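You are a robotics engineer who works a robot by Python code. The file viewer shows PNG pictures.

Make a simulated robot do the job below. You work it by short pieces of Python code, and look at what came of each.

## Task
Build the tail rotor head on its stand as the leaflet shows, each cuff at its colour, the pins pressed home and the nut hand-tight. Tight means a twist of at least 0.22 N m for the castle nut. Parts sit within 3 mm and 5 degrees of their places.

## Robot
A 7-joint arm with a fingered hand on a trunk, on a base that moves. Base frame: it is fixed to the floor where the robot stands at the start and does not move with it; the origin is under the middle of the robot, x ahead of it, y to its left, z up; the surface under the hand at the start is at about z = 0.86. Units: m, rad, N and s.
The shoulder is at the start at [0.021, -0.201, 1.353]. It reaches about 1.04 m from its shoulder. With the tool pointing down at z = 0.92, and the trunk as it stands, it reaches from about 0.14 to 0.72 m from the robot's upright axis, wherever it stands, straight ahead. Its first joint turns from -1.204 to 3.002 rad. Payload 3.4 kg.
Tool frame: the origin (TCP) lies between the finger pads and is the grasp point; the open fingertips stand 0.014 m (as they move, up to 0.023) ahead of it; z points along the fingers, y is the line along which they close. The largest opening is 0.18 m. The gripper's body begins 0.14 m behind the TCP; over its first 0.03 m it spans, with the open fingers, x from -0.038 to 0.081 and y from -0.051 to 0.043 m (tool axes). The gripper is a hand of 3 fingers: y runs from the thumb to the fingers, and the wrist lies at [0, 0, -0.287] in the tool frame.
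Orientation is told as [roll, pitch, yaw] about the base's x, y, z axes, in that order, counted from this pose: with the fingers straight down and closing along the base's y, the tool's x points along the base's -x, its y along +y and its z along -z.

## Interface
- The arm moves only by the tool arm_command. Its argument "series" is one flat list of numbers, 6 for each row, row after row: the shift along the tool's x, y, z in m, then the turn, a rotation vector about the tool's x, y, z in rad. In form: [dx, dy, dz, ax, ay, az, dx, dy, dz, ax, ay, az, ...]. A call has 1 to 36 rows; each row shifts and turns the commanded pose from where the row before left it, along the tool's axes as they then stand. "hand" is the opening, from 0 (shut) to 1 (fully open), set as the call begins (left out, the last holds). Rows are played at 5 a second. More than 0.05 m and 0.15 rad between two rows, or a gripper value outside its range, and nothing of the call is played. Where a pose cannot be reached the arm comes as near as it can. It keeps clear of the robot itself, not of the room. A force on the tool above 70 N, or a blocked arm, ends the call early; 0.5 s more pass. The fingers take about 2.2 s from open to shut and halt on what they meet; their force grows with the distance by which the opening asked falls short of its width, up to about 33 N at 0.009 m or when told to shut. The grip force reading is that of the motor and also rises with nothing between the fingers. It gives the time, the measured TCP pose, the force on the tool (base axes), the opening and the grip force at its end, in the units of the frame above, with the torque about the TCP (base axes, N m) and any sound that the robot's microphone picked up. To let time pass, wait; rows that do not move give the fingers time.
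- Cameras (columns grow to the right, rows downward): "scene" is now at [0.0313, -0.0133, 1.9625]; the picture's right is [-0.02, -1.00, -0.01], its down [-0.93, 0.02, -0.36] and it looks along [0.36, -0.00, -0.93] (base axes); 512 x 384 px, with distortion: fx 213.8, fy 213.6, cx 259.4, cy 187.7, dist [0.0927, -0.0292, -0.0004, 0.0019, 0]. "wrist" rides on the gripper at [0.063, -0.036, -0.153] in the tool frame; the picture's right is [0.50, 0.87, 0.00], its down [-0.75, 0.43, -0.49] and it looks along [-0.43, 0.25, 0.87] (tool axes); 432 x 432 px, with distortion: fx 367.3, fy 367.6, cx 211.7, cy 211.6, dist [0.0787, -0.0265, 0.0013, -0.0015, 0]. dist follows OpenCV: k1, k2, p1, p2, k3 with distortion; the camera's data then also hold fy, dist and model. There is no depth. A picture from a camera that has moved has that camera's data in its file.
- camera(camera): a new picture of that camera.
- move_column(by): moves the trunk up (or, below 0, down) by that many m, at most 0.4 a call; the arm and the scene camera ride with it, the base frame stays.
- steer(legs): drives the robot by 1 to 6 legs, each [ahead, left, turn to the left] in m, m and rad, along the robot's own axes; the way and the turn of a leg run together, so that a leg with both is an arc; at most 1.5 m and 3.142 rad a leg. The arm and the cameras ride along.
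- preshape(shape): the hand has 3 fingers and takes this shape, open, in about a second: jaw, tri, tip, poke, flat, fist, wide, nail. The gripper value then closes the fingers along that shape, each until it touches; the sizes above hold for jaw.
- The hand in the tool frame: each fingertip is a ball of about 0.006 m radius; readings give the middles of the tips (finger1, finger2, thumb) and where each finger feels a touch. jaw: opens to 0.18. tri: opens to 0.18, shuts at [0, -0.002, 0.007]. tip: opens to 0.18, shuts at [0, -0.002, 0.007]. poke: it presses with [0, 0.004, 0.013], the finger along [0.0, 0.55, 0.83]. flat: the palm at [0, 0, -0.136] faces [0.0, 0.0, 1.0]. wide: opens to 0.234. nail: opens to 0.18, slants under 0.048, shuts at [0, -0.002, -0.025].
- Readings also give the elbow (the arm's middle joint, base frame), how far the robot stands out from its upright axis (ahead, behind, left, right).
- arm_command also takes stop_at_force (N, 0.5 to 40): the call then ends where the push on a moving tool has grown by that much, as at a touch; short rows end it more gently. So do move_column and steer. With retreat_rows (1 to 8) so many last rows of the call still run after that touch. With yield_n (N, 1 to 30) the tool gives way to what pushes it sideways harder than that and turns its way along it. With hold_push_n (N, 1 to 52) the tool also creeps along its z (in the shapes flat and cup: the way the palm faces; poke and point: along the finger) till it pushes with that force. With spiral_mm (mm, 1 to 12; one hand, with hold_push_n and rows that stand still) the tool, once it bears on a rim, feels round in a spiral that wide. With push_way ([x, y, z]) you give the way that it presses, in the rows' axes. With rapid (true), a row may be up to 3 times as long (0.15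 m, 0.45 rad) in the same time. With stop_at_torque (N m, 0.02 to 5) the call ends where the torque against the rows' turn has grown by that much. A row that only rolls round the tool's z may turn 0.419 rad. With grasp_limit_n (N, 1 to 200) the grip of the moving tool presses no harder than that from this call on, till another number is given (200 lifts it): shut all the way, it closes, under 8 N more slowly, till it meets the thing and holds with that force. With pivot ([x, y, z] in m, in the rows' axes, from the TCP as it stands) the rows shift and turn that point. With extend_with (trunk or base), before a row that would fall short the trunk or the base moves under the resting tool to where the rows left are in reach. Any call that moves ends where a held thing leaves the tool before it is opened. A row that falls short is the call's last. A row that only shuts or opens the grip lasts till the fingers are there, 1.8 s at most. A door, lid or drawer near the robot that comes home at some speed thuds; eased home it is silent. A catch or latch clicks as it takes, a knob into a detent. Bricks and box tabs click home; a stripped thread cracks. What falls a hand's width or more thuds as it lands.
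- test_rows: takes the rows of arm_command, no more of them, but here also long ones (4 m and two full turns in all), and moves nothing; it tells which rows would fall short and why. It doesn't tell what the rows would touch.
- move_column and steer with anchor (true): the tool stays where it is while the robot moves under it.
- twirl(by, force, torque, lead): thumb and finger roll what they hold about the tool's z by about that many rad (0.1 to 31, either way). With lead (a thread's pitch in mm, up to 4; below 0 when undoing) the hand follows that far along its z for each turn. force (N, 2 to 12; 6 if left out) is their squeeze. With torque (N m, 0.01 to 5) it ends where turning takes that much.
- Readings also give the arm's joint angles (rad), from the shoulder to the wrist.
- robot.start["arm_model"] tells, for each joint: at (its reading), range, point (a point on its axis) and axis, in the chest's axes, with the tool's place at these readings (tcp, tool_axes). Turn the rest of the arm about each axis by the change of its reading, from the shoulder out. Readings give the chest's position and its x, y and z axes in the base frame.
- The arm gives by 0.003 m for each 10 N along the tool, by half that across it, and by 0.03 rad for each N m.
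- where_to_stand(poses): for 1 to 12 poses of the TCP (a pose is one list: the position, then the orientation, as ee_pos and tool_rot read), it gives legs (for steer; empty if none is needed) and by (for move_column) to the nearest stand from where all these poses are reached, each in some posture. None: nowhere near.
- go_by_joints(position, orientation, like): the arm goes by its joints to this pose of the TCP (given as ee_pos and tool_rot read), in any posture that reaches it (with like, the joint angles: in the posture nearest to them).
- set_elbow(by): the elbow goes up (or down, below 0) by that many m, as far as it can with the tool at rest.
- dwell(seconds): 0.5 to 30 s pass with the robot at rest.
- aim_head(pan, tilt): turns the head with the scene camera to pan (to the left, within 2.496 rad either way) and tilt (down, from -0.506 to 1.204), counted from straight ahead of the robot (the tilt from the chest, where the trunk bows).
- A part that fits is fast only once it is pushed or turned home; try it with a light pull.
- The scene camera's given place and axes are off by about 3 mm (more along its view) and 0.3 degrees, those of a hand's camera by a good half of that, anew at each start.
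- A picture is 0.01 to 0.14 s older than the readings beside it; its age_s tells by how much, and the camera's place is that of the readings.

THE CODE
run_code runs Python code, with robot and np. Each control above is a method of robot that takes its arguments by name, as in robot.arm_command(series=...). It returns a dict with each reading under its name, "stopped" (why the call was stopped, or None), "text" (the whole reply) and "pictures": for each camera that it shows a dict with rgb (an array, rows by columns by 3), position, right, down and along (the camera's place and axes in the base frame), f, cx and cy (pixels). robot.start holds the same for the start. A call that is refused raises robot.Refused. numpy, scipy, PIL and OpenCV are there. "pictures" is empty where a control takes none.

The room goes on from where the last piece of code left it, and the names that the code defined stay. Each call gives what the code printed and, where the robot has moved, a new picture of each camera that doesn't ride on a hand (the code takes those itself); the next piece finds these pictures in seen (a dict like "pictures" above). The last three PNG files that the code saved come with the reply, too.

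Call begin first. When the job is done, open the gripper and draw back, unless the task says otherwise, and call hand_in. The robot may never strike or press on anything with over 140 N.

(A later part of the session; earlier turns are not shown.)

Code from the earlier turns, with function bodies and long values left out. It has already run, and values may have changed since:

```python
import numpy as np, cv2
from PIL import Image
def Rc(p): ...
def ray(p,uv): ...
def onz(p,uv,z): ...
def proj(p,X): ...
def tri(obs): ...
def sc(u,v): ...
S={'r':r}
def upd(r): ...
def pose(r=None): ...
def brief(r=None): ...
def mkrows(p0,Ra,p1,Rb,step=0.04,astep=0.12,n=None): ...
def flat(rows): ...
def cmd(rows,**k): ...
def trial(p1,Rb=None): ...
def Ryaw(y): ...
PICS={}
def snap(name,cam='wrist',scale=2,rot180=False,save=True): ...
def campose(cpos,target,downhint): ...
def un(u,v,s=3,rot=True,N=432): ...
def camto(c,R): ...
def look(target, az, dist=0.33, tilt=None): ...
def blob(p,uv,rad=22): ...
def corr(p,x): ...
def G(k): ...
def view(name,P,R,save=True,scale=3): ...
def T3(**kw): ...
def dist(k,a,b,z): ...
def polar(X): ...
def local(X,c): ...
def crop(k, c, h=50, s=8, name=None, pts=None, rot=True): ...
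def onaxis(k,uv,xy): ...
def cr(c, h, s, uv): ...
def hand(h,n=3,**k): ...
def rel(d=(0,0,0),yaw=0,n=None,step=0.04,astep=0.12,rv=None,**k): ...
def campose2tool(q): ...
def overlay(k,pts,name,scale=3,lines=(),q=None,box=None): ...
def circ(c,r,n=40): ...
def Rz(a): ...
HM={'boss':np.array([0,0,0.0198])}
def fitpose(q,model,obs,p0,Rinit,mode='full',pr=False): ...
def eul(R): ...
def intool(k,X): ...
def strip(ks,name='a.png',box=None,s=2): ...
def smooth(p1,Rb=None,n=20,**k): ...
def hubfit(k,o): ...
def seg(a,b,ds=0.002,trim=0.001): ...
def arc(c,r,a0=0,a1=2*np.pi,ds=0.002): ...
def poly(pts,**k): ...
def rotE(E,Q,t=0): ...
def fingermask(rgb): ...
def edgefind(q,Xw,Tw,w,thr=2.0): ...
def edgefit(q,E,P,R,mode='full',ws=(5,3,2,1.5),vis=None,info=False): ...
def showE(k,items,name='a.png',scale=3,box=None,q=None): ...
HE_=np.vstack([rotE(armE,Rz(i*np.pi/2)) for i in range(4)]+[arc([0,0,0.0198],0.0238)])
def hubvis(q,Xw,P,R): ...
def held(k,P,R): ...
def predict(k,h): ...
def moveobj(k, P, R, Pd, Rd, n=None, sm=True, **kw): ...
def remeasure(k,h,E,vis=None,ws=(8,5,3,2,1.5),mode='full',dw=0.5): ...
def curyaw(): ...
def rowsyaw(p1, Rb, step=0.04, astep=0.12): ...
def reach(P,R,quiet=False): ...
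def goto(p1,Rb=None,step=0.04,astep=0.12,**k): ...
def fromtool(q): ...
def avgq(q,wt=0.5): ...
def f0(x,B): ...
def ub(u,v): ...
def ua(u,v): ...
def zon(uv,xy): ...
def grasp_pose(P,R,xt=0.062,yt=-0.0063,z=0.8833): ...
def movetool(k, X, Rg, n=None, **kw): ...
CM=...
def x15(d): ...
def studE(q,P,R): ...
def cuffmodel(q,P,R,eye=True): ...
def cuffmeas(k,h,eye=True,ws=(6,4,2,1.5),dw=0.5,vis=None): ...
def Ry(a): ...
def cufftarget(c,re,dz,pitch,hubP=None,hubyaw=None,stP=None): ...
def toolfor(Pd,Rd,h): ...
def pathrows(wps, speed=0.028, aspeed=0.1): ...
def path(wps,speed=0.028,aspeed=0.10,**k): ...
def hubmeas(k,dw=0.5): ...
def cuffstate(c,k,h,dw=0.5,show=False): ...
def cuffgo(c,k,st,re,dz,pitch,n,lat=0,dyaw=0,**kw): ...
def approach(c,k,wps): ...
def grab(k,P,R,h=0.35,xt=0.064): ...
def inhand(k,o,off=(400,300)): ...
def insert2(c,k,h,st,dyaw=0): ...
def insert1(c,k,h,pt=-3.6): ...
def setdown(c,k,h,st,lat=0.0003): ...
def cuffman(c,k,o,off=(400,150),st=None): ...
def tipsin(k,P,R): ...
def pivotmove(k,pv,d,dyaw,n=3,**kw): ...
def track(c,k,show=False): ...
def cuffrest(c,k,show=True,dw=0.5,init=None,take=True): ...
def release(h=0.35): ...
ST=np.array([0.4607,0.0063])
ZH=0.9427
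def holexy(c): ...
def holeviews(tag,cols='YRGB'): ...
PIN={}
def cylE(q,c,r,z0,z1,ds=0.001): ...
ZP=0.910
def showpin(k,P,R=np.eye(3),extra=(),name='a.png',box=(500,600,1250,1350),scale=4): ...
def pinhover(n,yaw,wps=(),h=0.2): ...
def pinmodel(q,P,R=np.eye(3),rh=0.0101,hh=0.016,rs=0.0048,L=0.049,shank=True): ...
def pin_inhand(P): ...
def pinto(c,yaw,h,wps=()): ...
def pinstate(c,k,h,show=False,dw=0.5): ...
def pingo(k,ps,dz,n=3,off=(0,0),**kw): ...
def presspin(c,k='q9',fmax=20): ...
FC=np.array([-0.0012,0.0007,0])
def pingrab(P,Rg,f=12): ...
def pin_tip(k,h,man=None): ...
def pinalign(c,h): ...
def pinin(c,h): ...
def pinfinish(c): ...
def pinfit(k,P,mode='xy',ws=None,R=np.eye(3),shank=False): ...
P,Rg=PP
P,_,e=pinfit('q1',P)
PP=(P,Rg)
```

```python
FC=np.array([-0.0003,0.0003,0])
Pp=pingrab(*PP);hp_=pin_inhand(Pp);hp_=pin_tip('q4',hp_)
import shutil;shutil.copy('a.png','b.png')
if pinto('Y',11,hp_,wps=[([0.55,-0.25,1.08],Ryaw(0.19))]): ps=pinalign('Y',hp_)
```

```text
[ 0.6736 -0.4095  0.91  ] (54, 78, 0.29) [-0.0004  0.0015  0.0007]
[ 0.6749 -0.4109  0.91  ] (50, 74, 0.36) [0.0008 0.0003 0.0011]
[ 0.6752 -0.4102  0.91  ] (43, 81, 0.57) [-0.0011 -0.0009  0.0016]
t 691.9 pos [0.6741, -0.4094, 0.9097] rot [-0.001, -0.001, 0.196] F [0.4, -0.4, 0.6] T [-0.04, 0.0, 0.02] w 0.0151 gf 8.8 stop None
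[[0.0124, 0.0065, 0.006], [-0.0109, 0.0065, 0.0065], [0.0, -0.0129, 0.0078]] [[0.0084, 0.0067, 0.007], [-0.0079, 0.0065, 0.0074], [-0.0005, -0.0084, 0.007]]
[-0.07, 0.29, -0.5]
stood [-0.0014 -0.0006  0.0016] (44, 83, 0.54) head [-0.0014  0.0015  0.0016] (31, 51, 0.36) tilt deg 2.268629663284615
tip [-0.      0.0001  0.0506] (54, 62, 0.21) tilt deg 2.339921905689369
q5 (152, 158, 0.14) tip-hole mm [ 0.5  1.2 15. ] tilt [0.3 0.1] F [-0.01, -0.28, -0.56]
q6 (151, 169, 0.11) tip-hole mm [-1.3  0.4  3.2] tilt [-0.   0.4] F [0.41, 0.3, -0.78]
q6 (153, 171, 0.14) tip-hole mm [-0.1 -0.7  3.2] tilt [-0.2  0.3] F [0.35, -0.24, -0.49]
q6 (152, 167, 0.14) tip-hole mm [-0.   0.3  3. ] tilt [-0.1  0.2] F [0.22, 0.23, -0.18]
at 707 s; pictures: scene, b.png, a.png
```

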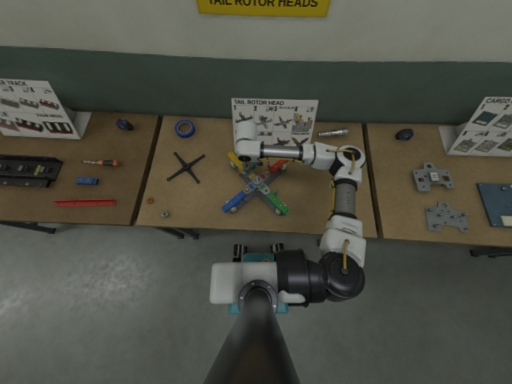

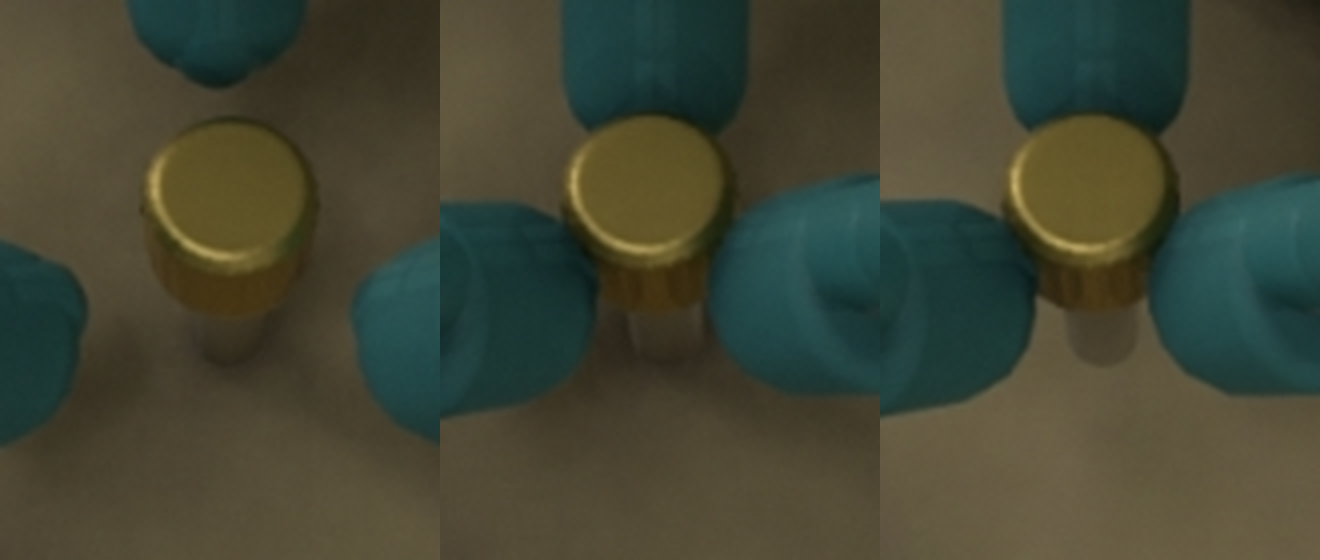

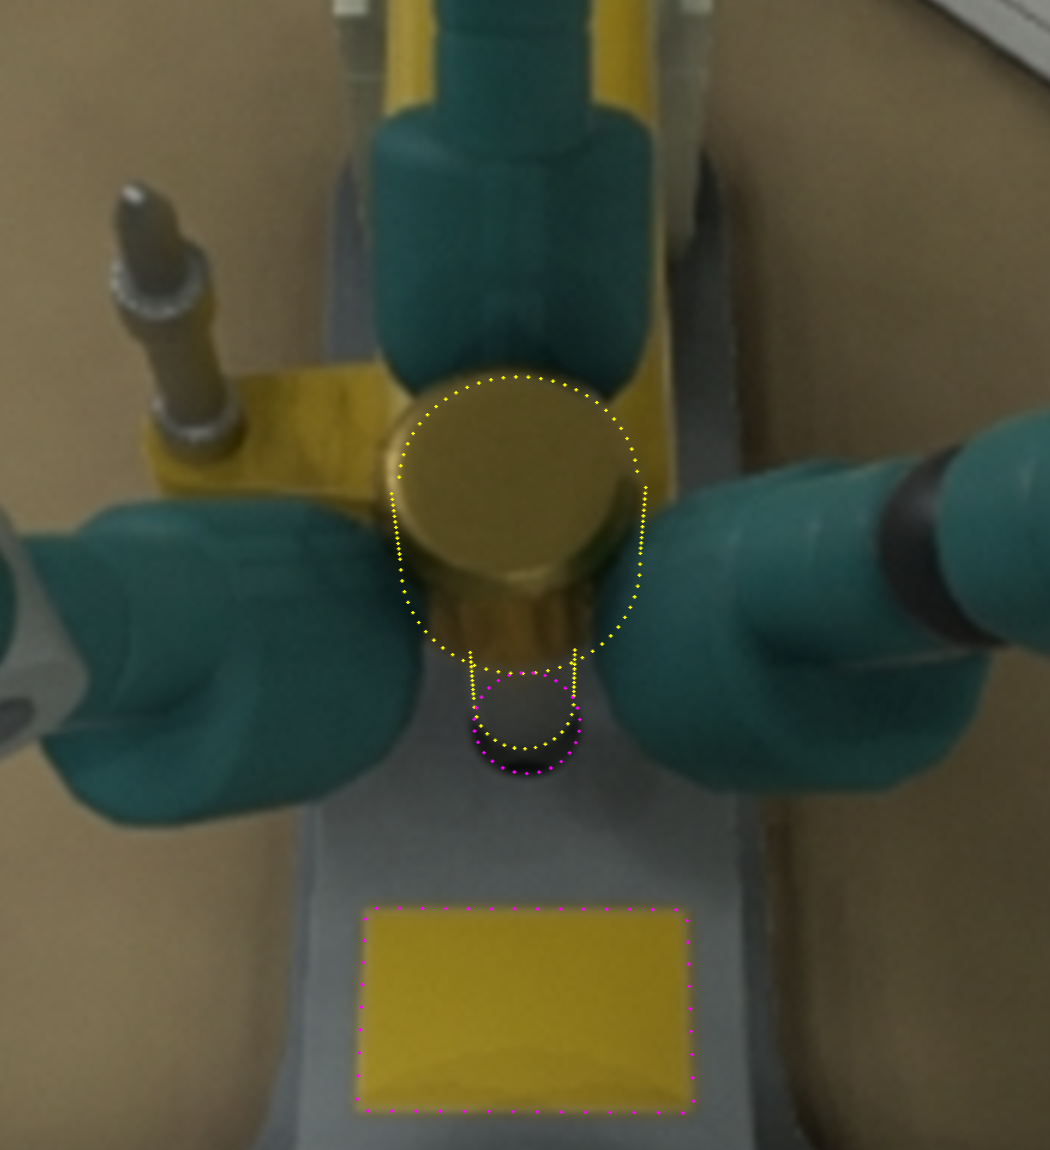

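```python
def presspin(c,fmax=17):
    hand(0.19,n=4);rel([0,0,0.036],n=3,stop_at_force=3);hand(0.0,n=6,grasp_limit_n=10)
    Ph,yh,e=hubmeas('q10');H0=Ph+Rz(yh)@HM[c];Rg=Ryaw(curyaw())
    movetool('q10',H0+[0,0,0.016+0.013+0.021],Rg,n=2,stop_at_force=3)
    r=rel([0,0,-0.022],n=10,stop_at_force=5)
    log=[]
    for i in range(20):
        Ph,yh,e=hubmeas('q11');pt=campose2tool(PICS['q11'])[0];F=S['r']['mean force'];tz=np.mean([t[2] for t in S['r']['fingertips']])
        log.append((round(1000*(pt[2]-Ph[2]-tz),1),F[2]))
        if F[2]>fmax: break
        r=rel([0,0,-0.002],n=2)
    print('tips above plate mm, force:',[(float(a),b) for a,b in log])
    rel([0,0,0.03],n=4);hand(0.4,n=4)
if pinin('Y',hp_): pinfinish('Y')
```

```text
q7 (150, 160, 0.14) tip-hole mm [ -0.3   0.9 -11.4] tilt [-0.1  0.2] F [0.16, -0.16, -0.2]
q9 (146, 162, 0.13) tip-hole mm [ -0.    0.8 -14.1] tilt [-0.2  0.2] F [0.16, 0.01, -0.3]
q9 (145, 156, 0.15) tip-hole mm [  0.4   0.7 -16.1] tilt [-0.1  0.2] F [0.7, -0.51, 1.89]
q9 (142, 157, 0.15) tip-hole mm [  0.6   1.1 -17.5] tilt [-0.   0.3] F [1.06, -1.87, 5.03]
q9 (145, 160, 0.16) tip-hole mm [  1.    0.7 -21.3] tilt [-0.1  0.2] F [0.7, -1.1, 4.21]
q9 (145, 159, 0.16) tip-hole mm [  1.1   0.7 -23.9] tilt [-0.1  0.3] F [0.15, -0.91, 4.05]
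q9 (144, 162, 0.17) tip-hole mm [  1.4   0.4 -25.4] tilt [0.  0.2] F [0.84, -0.75, 7.0]
q9 (147, 160, 0.14) tip-hole mm [  1.8   0.6 -27.2] tilt [-0.1  0.2] F [-0.87, -0.87, 10.42]
tips above plate mm, force: [(35.7, 0.58), (35.4, 4.2), (35.3, 7.81), (32.7, 8.32), (30.4, 7.9), (28.5, 7.22), (26.6, 7.47), (24.5, 7.15), (23.3, 7.8), (21.9, 9.38), (21.0, 11.73), (20.9, 15.26), (20.7, 18.67)]
-48.465059822596146
at 747 s; pictures: scene, a.png
```

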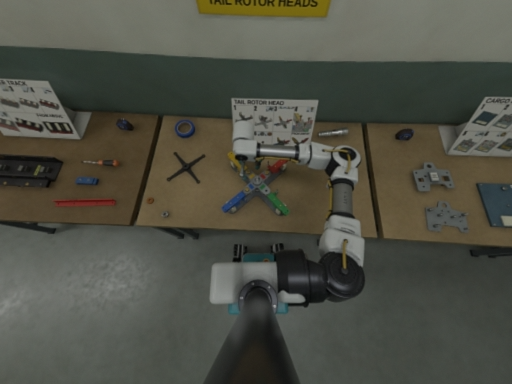

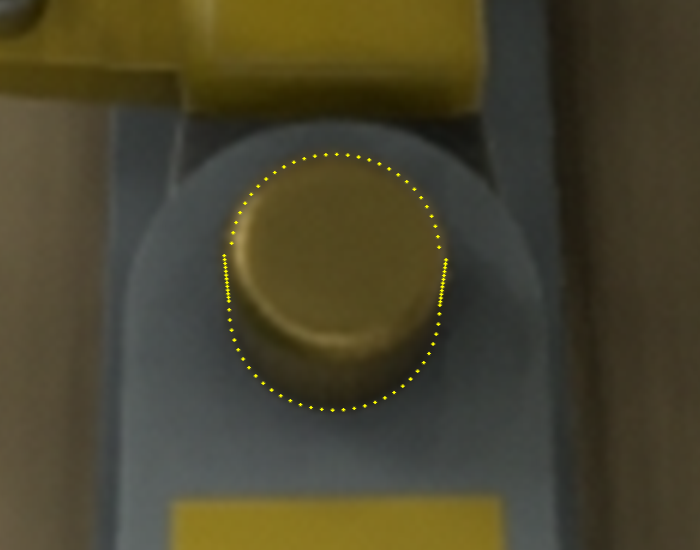

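```python
HY=np.radians(-48.5)
rel([0,0,0.07],n=3);hand(0.7)
holeviews('hy','G');shutil.copy('a.png','b.png')
P=np.r_[PIN['d'][:2],ZP];Rg=Ryaw(np.radians(14))
path([(P+[-0.02,0,0.16],Rg),(P+[0,0,0.12],Rg),(P+[0,0,0.06],Rg)],hand=0.18)
upd(robot.dwell(seconds=0.5));snap('q1',save=False);P,_,e=pinfit('q1',P);print(P,e,intool('q1',P));showpin('q1',P,box=None,scale=2)
q=G('q1');P0,R0_=cufftarget('R',0.0685,-0.0082,0);Pr,Rr,e=edgefit(q,cuffmodel(q,P0,R0_,False),P0,R0_,mode='xyyaw');print('pin in red cuff frame',Rr.T@(P-Pr),e)
```

```text
G [ 0.4457 -0.0375  1.0586] [0.0004 0.0015 0.2829] -48.66767719502266 (285, 305, 0.13)
[ 0.6118 -0.2008  0.91  ] (67, 86, 0.24) [ 0.0015 -0.0007  0.0581]
pin in red cuff frame [ 0.1883 -0.018  -0.0245] (39, 55, 0.33)
at 757 s; pictures: scene, b.png, a.png
```

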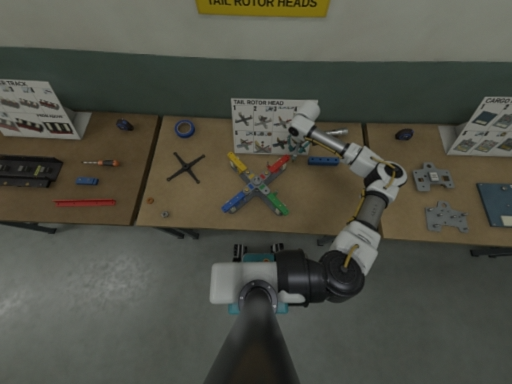

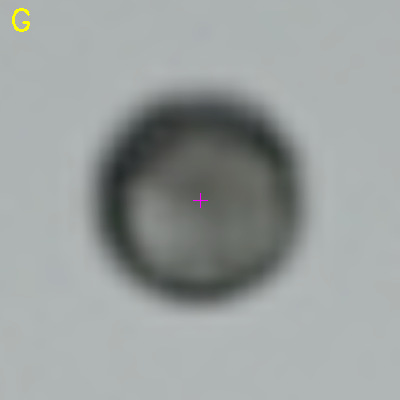

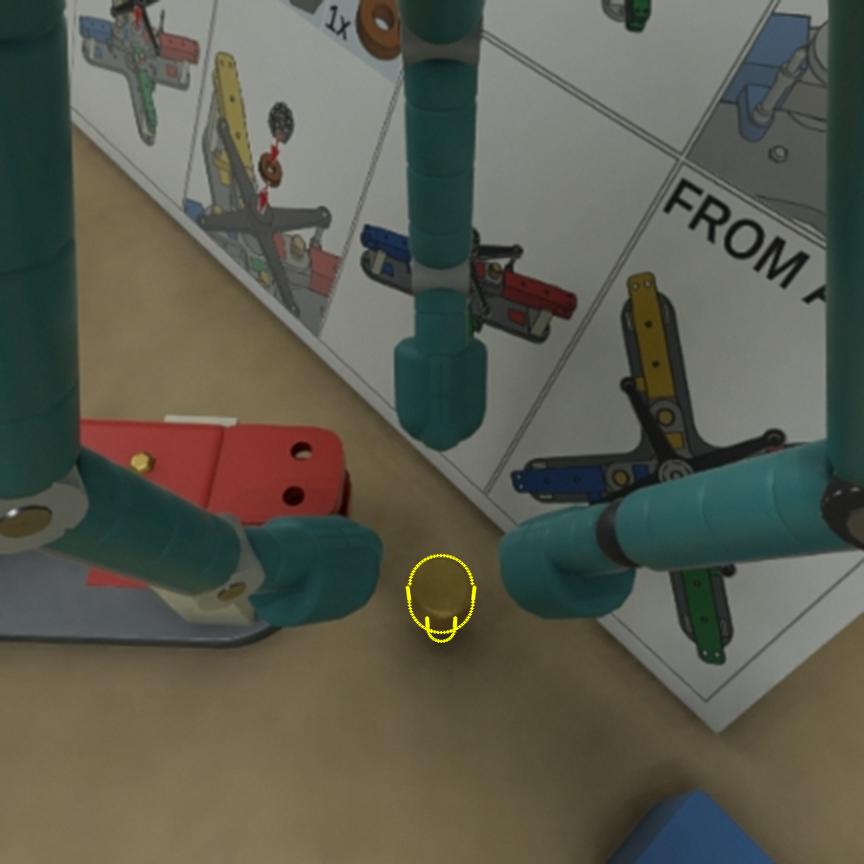

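```python
r=movetool('q1',P+[0,0,0.022],Rg,n=5,stop_at_force=2);brief()
upd(robot.dwell(seconds=0.5));snap('q1',save=False);P,_,e=pinfit('q1',P);print(P,e,intool('q1',P));showpin('q1',P,name='b.png')
if not r['stopped'] and e[1]>70 and np.linalg.norm(intool('q1',P)[:2])<0.004:
    Pp=pingrab(P,Rg);hp_=pin_inhand(Pp);hp_=pin_tip('q4',hp_)
```

```text
t 759.1 pos [0.6136, -0.1999, 0.9334] rot [-0.001, 0.0, 0.241] F [-0.5, 0.1, 0.3] T [0.0, 0.02, -0.04] w 0.0319 gf 0.0 stop None
[ 0.6117 -0.1983  0.91  ] (65, 84, 0.37) [ 0.     -0.      0.0228]
[ 0.6124 -0.1998  0.91  ] (37, 80, 0.64) [-0.0014 -0.0001  0.0008]
[ 0.612  -0.1992  0.91  ] (52, 77, 0.47) [ 0.     -0.0007  0.0005]
t 766.0 pos [0.6132, -0.1989, 0.9102] rot [0.0, 0.001, 0.248] F [-0.5, -0.3, 0.9] T [-0.01, 0.0, 0.03] w 0.0162 gf 8.4 stop None
[[0.0119, 0.0082, 0.0074], [-0.0122, 0.0064, 0.0069], [0.0002, -0.0124, 0.0064]] [[0.0085, 0.0061, 0.007], [-0.0091, 0.0054, 0.0064], [0.0008, -0.0086, 0.0068]]
[0.1, 0.03, -0.54]
stood [-0.0003 -0.0004  0.0005] (51, 79, 0.5) head [-0.0004  0.0016  0.0005] (38, 51, 0.38) tilt deg 2.134869508065895
tip [ 0.0004 -0.0004  0.0495] (53, 59, 0.12) tilt deg 2.5237445003277448
at 769 s; pictures: scene, b.png, a.png
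```

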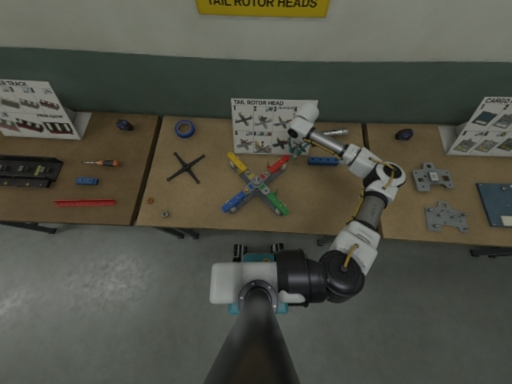

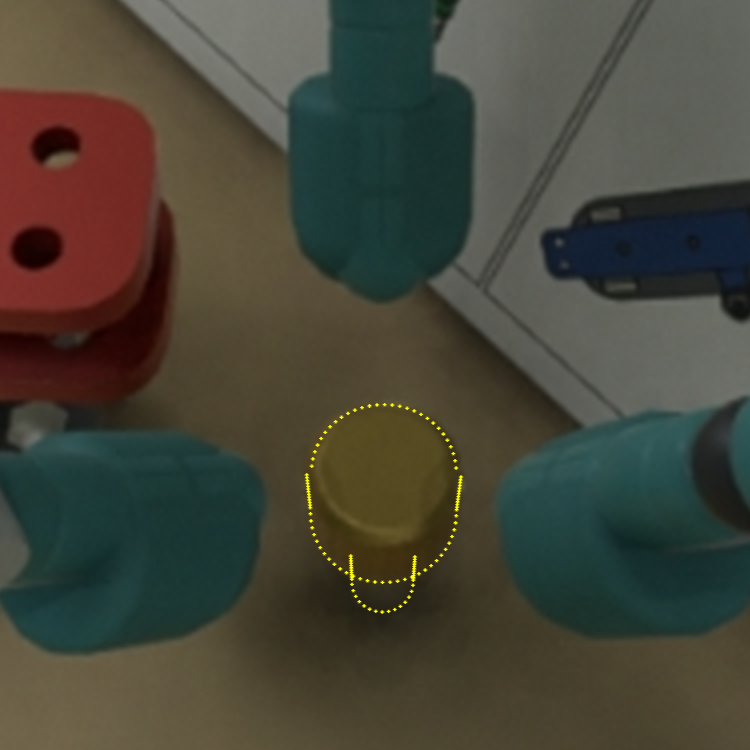

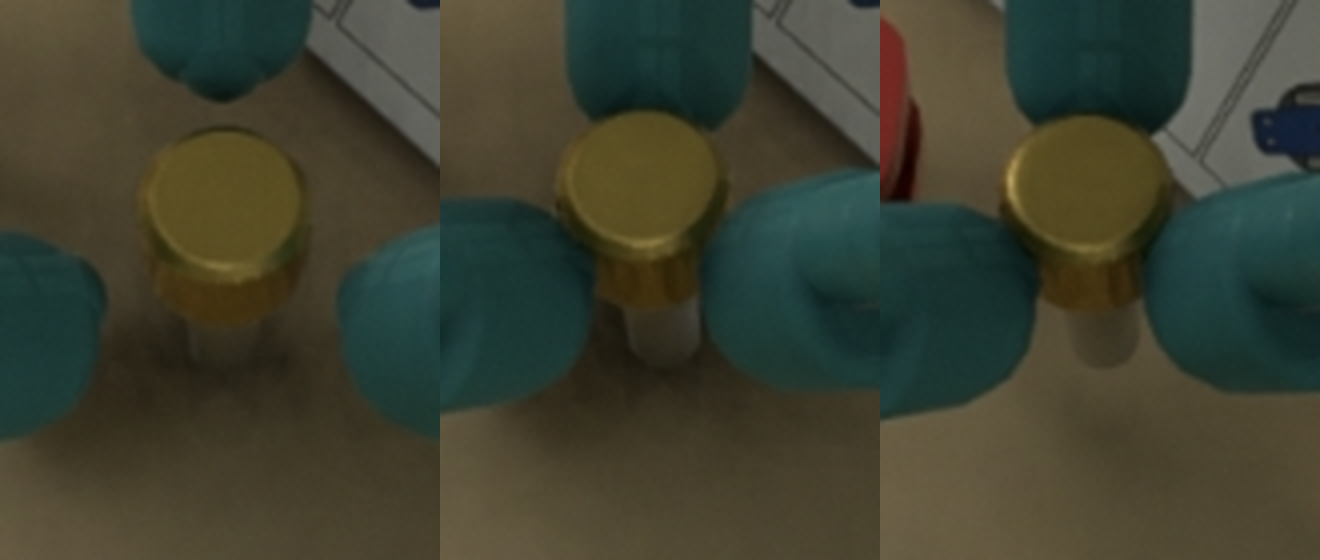

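```python
if pinto('G',71,hp_): ps=pinalign('G',hp_)
```

```text
q5 (165, 183, 0.14) tip-hole mm [ 1.8  1.9 14.1] tilt [0.3 0. ] F [-0.08, -0.19, -0.61]
q6 (160, 191, 0.15) tip-hole mm [0.5 0.8 3.8] tilt [-0.1 -0.2] F [-0.09, 0.05, -0.49]
q6 (164, 185, 0.17) tip-hole mm [ 0.5 -0.3  3.6] tilt [-0.1 -0.2] F [-0.27, 0.06, -0.48]
at 778 s; pictures: scene, a.png
```

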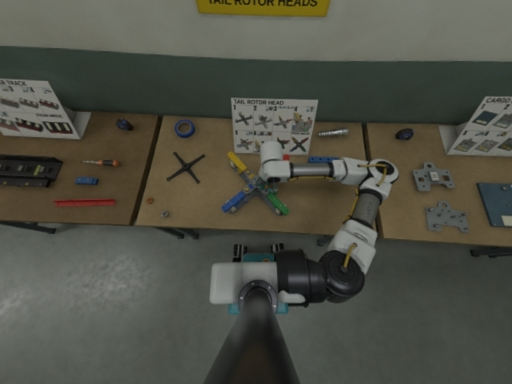

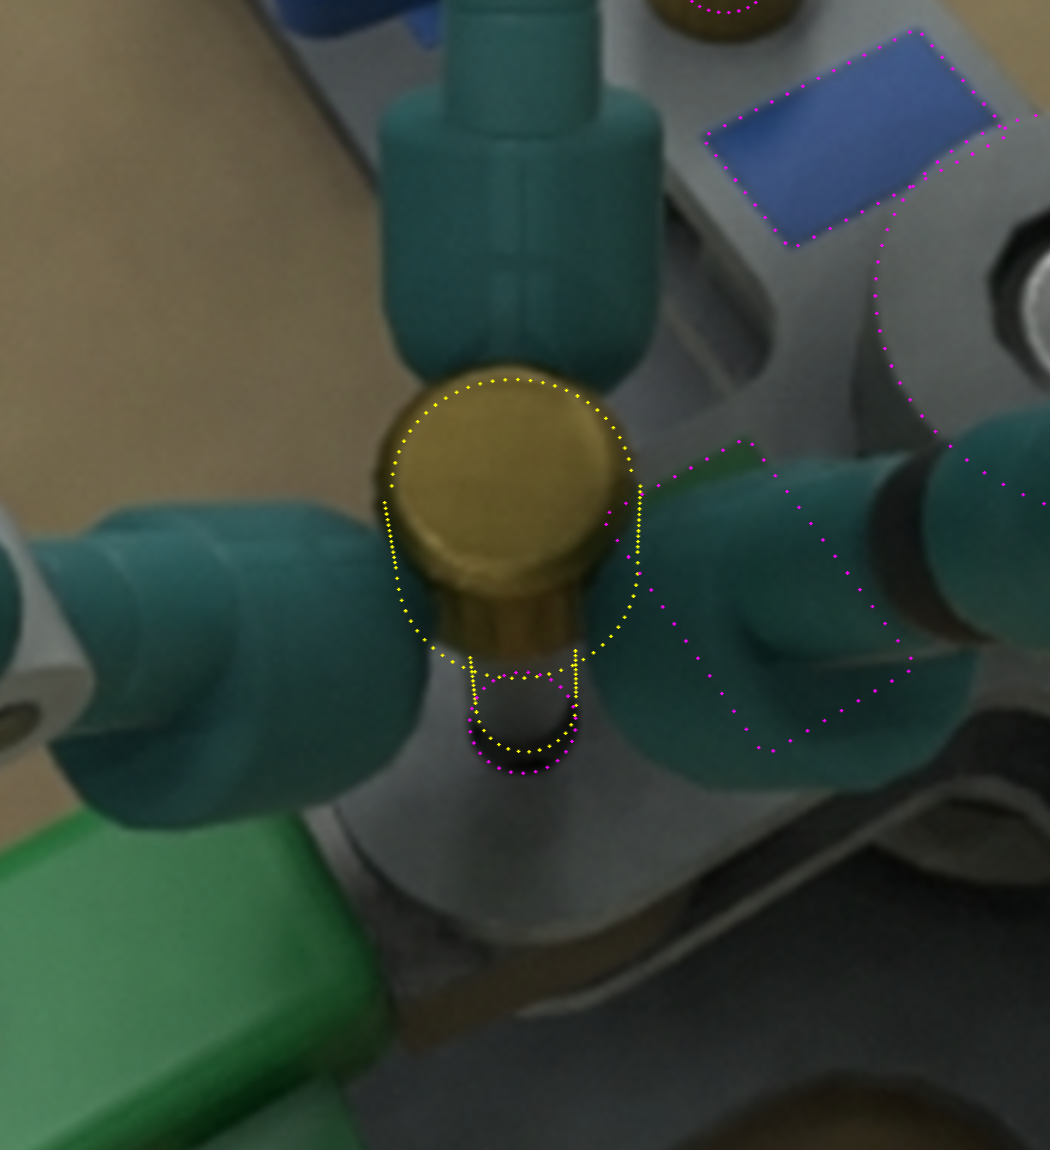

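```python
if pinin('G',hp_): pinfinish('G')
```

```text
q7 (154, 185, 0.19) tip-hole mm [  0.7  -0.4 -11.5] tilt [-0.1 -0.3] F [0.96, -0.17, -0.27]
q9 (148, 186, 0.21) tip-hole mm [  0.7  -0.5 -13.5] tilt [-0.1 -0.1] F [0.34, 0.28, 0.94]
q9 (163, 192, 0.2) tip-hole mm [  1.1  -0.2 -15.8] tilt [-0.2 -0.2] F [0.57, -0.07, 3.03]
q9 (154, 189, 0.22) tip-hole mm [  1.3   0.  -19.4] tilt [-0.1 -0.2] F [-0.27, -0.75, 2.23]
q9 (153, 191, 0.27) tip-hole mm [  1.5   0.4 -21.7] tilt [-0.1 -0.2] F [-0.19, -0.74, 3.8]
q9 (149, 186, 0.24) tip-hole mm [  1.9   0.2 -23.2] tilt [-0.1 -0.2] F [-0.53, -1.08, 6.39]
q9 (148, 189, 0.27) tip-hole mm [  2.3   0.4 -24.5] tilt [-0.1 -0.3] F [-0.9, -1.21, 9.07]
q9 (140, 174, 0.24) tip-hole mm [  2.2   0.3 -28.8] tilt [-0.2 -0.2] F [-0.88, -1.44, 7.42]
tips above plate mm, force: [(30.8, -0.15), (30.1, 4.06), (30.0, 6.5), (28.2, 7.29), (26.3, 7.23), (24.6, 7.32), (22.3, 7.43), (22.1, 11.43), (22.0, 15.46), (21.9, 18.23)]
-48.55760009777139
at 815 s; pictures: scene, a.png
```

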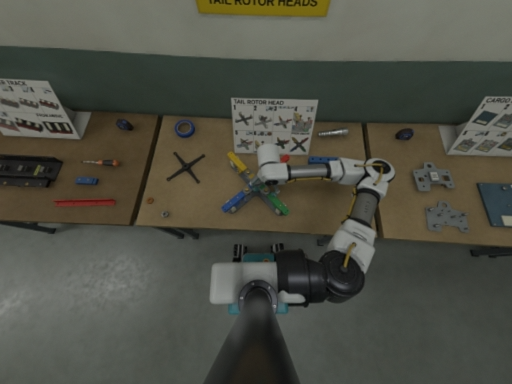

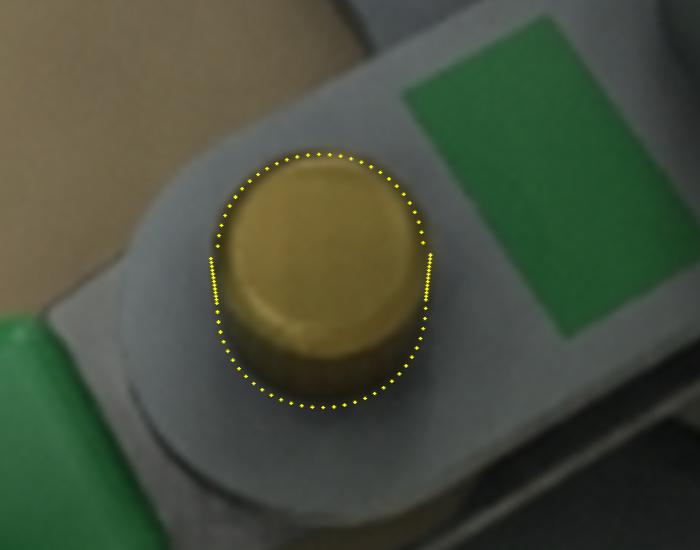

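```python
rel([0,0,0.08],n=3);hand(1.0)
az=np.radians(86);el=np.radians(24);Ct=np.r_[ST+[0,-0.03],0.95]
P,R=campose(Ct-0.33*np.array([np.cos(az)*np.cos(el),np.sin(az)*np.cos(el),-np.sin(el)]),Ct,[0,0,1]);print(P)
path([(P+[0,0,0.06],R),(P,R)]);upd(robot.dwell(seconds=0.5));snap('s8',save=False)
Image.fromarray(PICS['s8']['rgb']).rotate(180).crop((66,130,366,280)).resize((1800,900),Image.LANCZOS).save('a.png')
P,R=campose(np.r_[ST-[0.04,0],1.29],np.r_[ST,0.96],[1,0,0])
path([(pose()[0]+[0,0,0.08],pose()[1]),(P,R)]);upd(robot.dwell(seconds=0.5));snap('s9',scale=3,rot180=True)
```

```text
[ 0.4485 -0.1756  1.0019]
at 828 s; pictures: scene, a.png, s9.png
```

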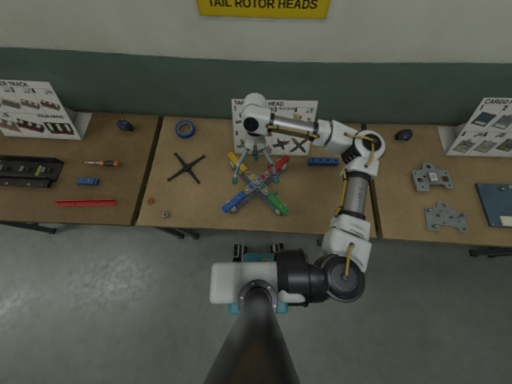

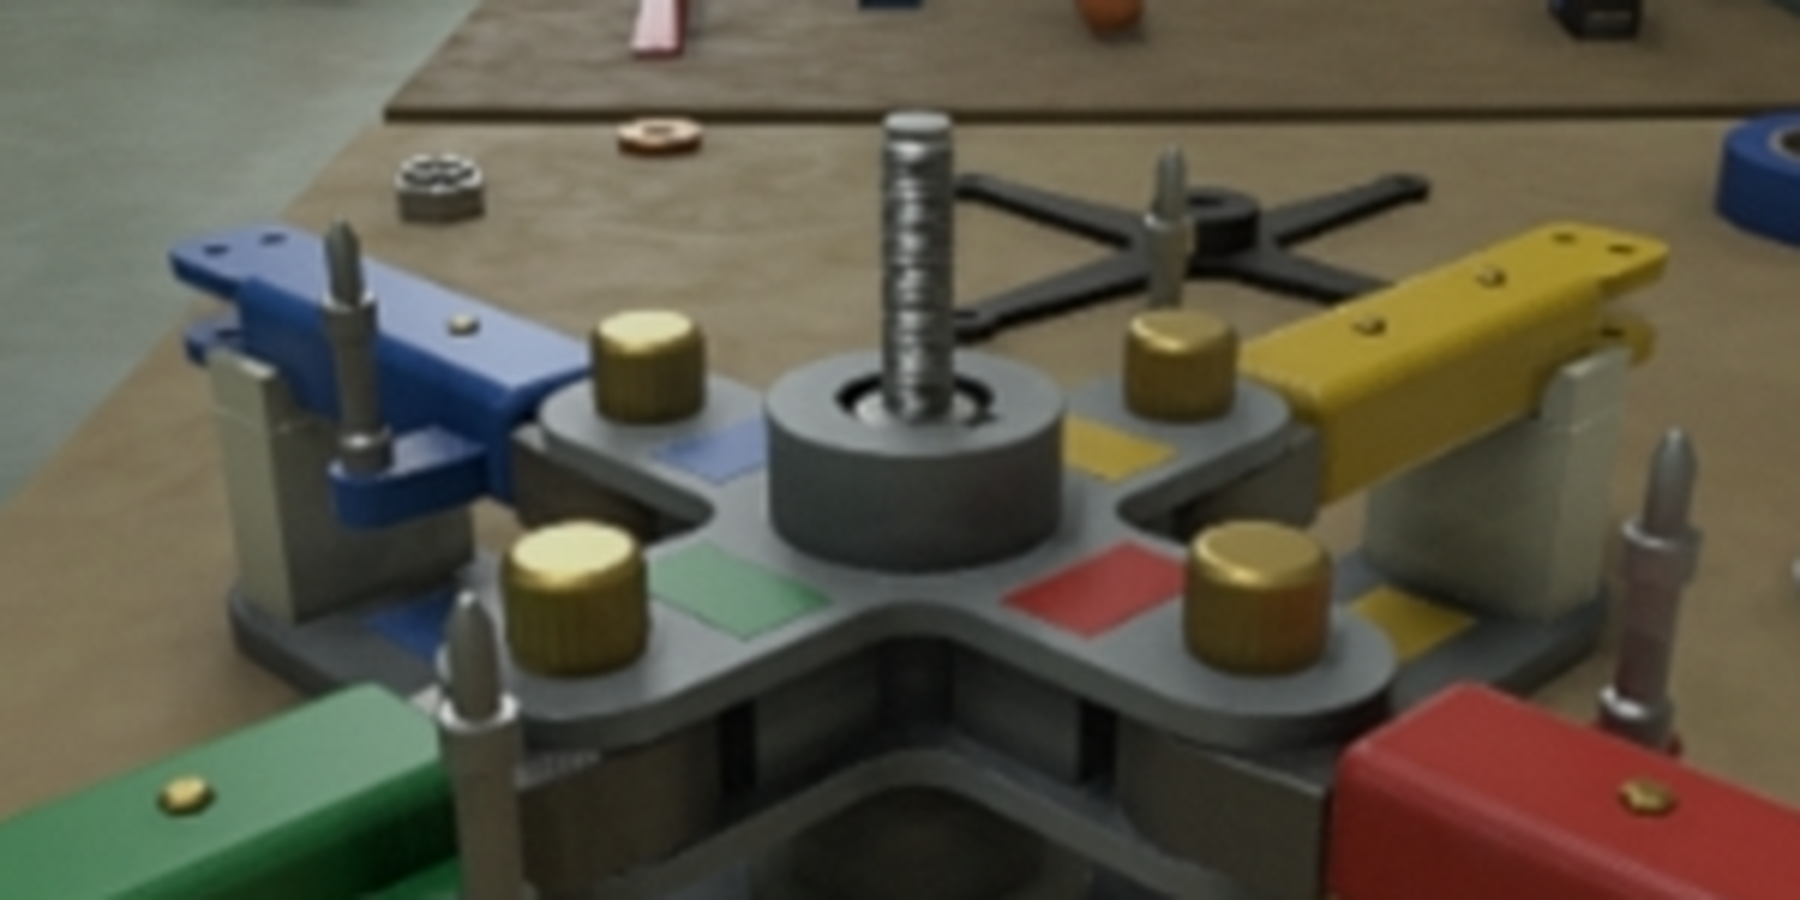

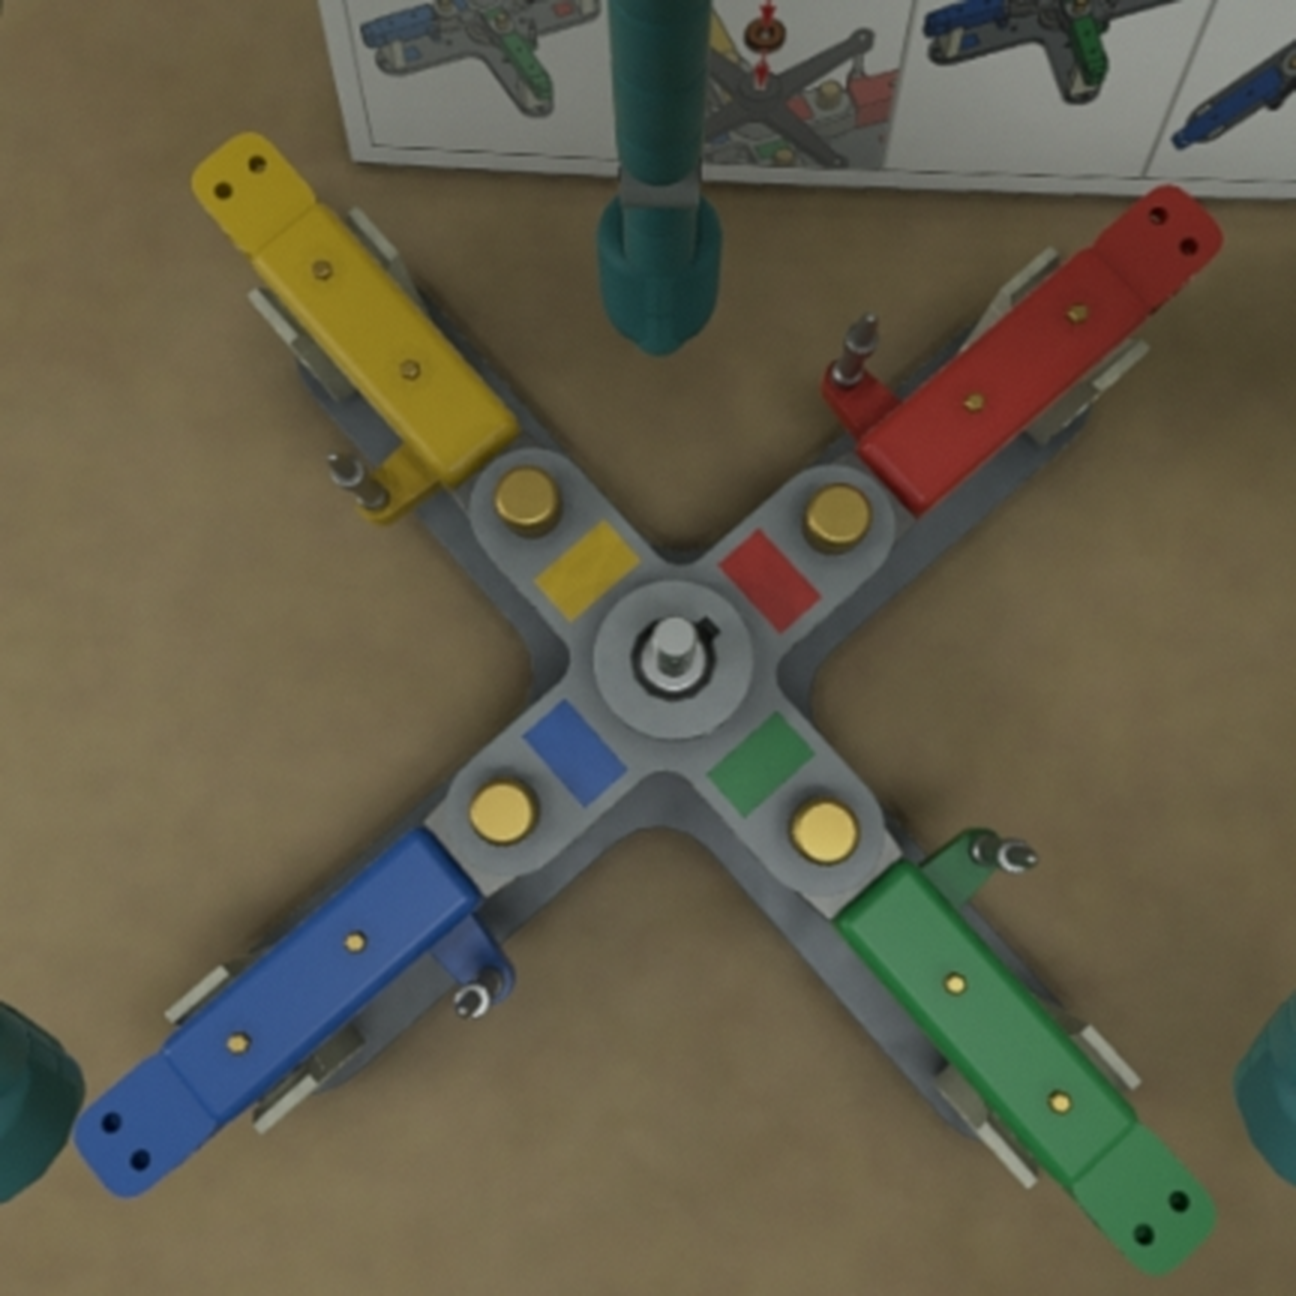

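```python
q=G('s9');Ph,Rh,e=edgefit(q,HE_,np.r_[ST,ZH],Rz(HY),vis=hubvis,mode='xyzyaw');print(Ph,eul(Rh),e)
STUD={}
for c,pts in dict(Y=dict(b1=(410,370),b2=(322,270),hl=(223,190),hr=(257,164)),R=dict(b1=(975,402),b2=(1077,313),hl=(1158,216),hr=(1188,246)),G=dict(b1=(955,984),b2=(1060,1102),hl=(1179,1201),hr=(1144,1235)),B=dict(b1=(355,942),b2=(237,1043),hl=(140,1160),hr=(111,1122))).items():
    CM['hl']=np.array([0.147,0.007,0.0064]);CM['hr']=np.array([0.147,-0.007,0.0064])
    P0,R0_=cufftarget(c,0.0685,-0.0082,0,Ph,np.radians(eul(Rh)[2]))
    P,R,e=fitpose(q,CM,pts,P0,R0_,mode='xyyaw');T=P+R@CM['tip'];d=T-Ph;STUD[c]=d
    print(c,R0_.T@(P-P0),'cuff az',eul(R)[2],round(e,2),'stud r,az',np.hypot(*d[:2]),np.degrees(np.arctan2(d[1],d[0])))
path([([0.50,0.0,1.10],Ryaw(-0.5))])
r=upd(robot.steer(legs=[[0,0.305,0]]));brief();print(r['robot x, y, heading'])
Cs=np.array([0.59,0.41,0.87])
view('sp0',*look(Cs,np.radians(20),0.33))
```

```text
[0.4599 0.0064 0.9426] [  0.       0.     -48.7206] (274, 280, 0.09)
Y [0.0002 0.0002 0.    ] cuff az 40.8265699803778 0.22 stud r,az 0.11493900167249553 59.50056471981657
R [ 0.0004 -0.0002  0.    ] cuff az -49.198230978079174 0.09 stud r,az 0.11498920039974585 -30.7310110165885
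G [ 0.     -0.0002  0.    ] cuff az -139.11882023662355 0.09 stud r,az 0.11463787991687631 -120.60746789818555
B [ 0.0002 -0.0004  0.    ] cuff az 130.57947026595824 0.13 stud r,az 0.11483824694034264 149.13295691822617
t 832.7 pos [0.5013, 0.3055, 1.0976] rot [-0.006, -0.009, -0.5] F [0.1, 0.4, -0.3] T [-0.01, -0.06, 0.0] w 0.1798 gf 0.2 stop None
[-0.0022, 0.308, -0.01]
t 834.1 pos [0.5046, 0.3851, 1.0019] rot [0.002, -0.001, -0.17] F [0.1, 0.5, -0.8] T [-0.08, -0.02, 0.01] w 0.1798 gf 0.1 stop None
at 835 s; pictures: scene, sp0.png
```

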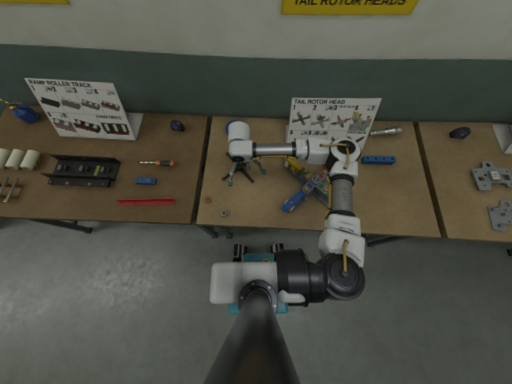

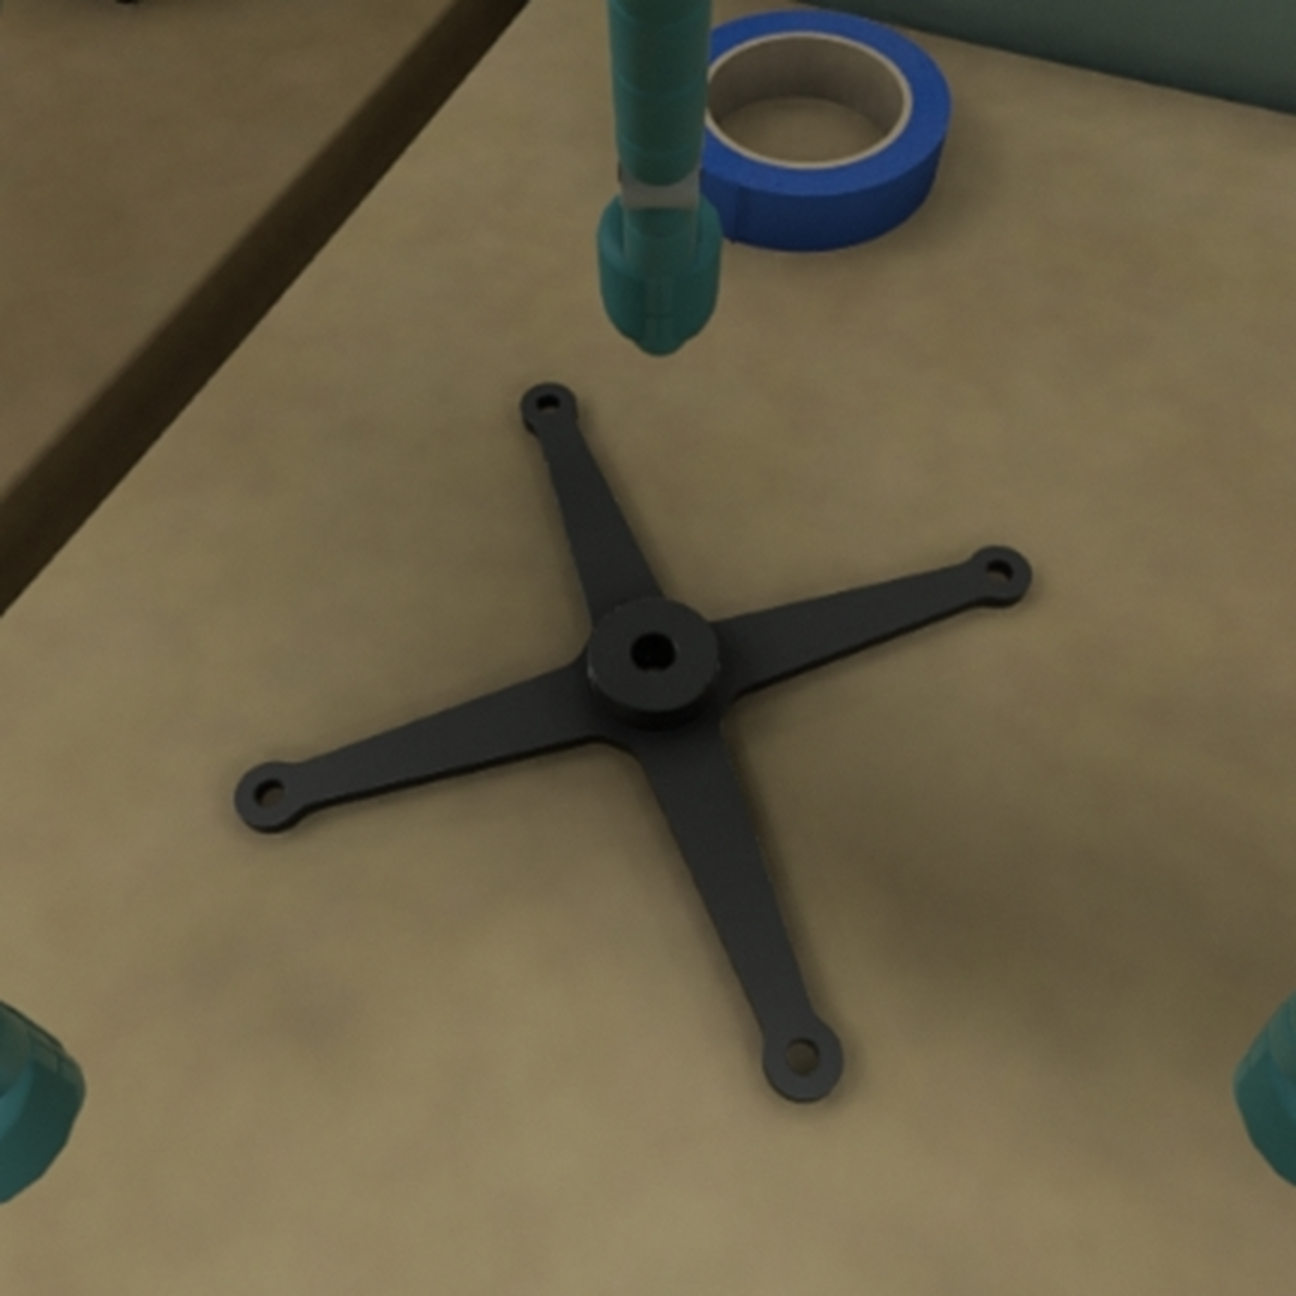

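```python
view('sp1',*look(Cs,np.radians(105),0.33))
Cn=np.array([0.36,0.53,0.87])
view('n0',*look(Cn,np.radians(110),0.27))
view('n1',*look(Cn,np.radians(10),0.27))
```

```text
t 838.7 pos [0.6103, 0.3134, 1.0018] rot [0.005, -0.001, 1.3] F [0.1, 0.9, 0.3] T [-0.02, 0.01, 0.03] w 0.1798 gf 0.1 stop None
t 842.0 pos [0.3791, 0.4657, 0.951] rot [-0.003, -0.005, 1.399] F [-0.1, 0.3, -0.3] T [-0.01, -0.01, -0.03] w 0.1798 gf 0.1 stop None
t 845.9 pos [0.2995, 0.5213, 0.9486] rot [0.004, 0.0, -0.347] F [0.5, 1.1, 0.1] T [0.01, -0.02, -0.05] w 0.1798 gf 0.1 stop None
at 846 s; pictures: scene, sp1.png, n0.png, n1.png
```

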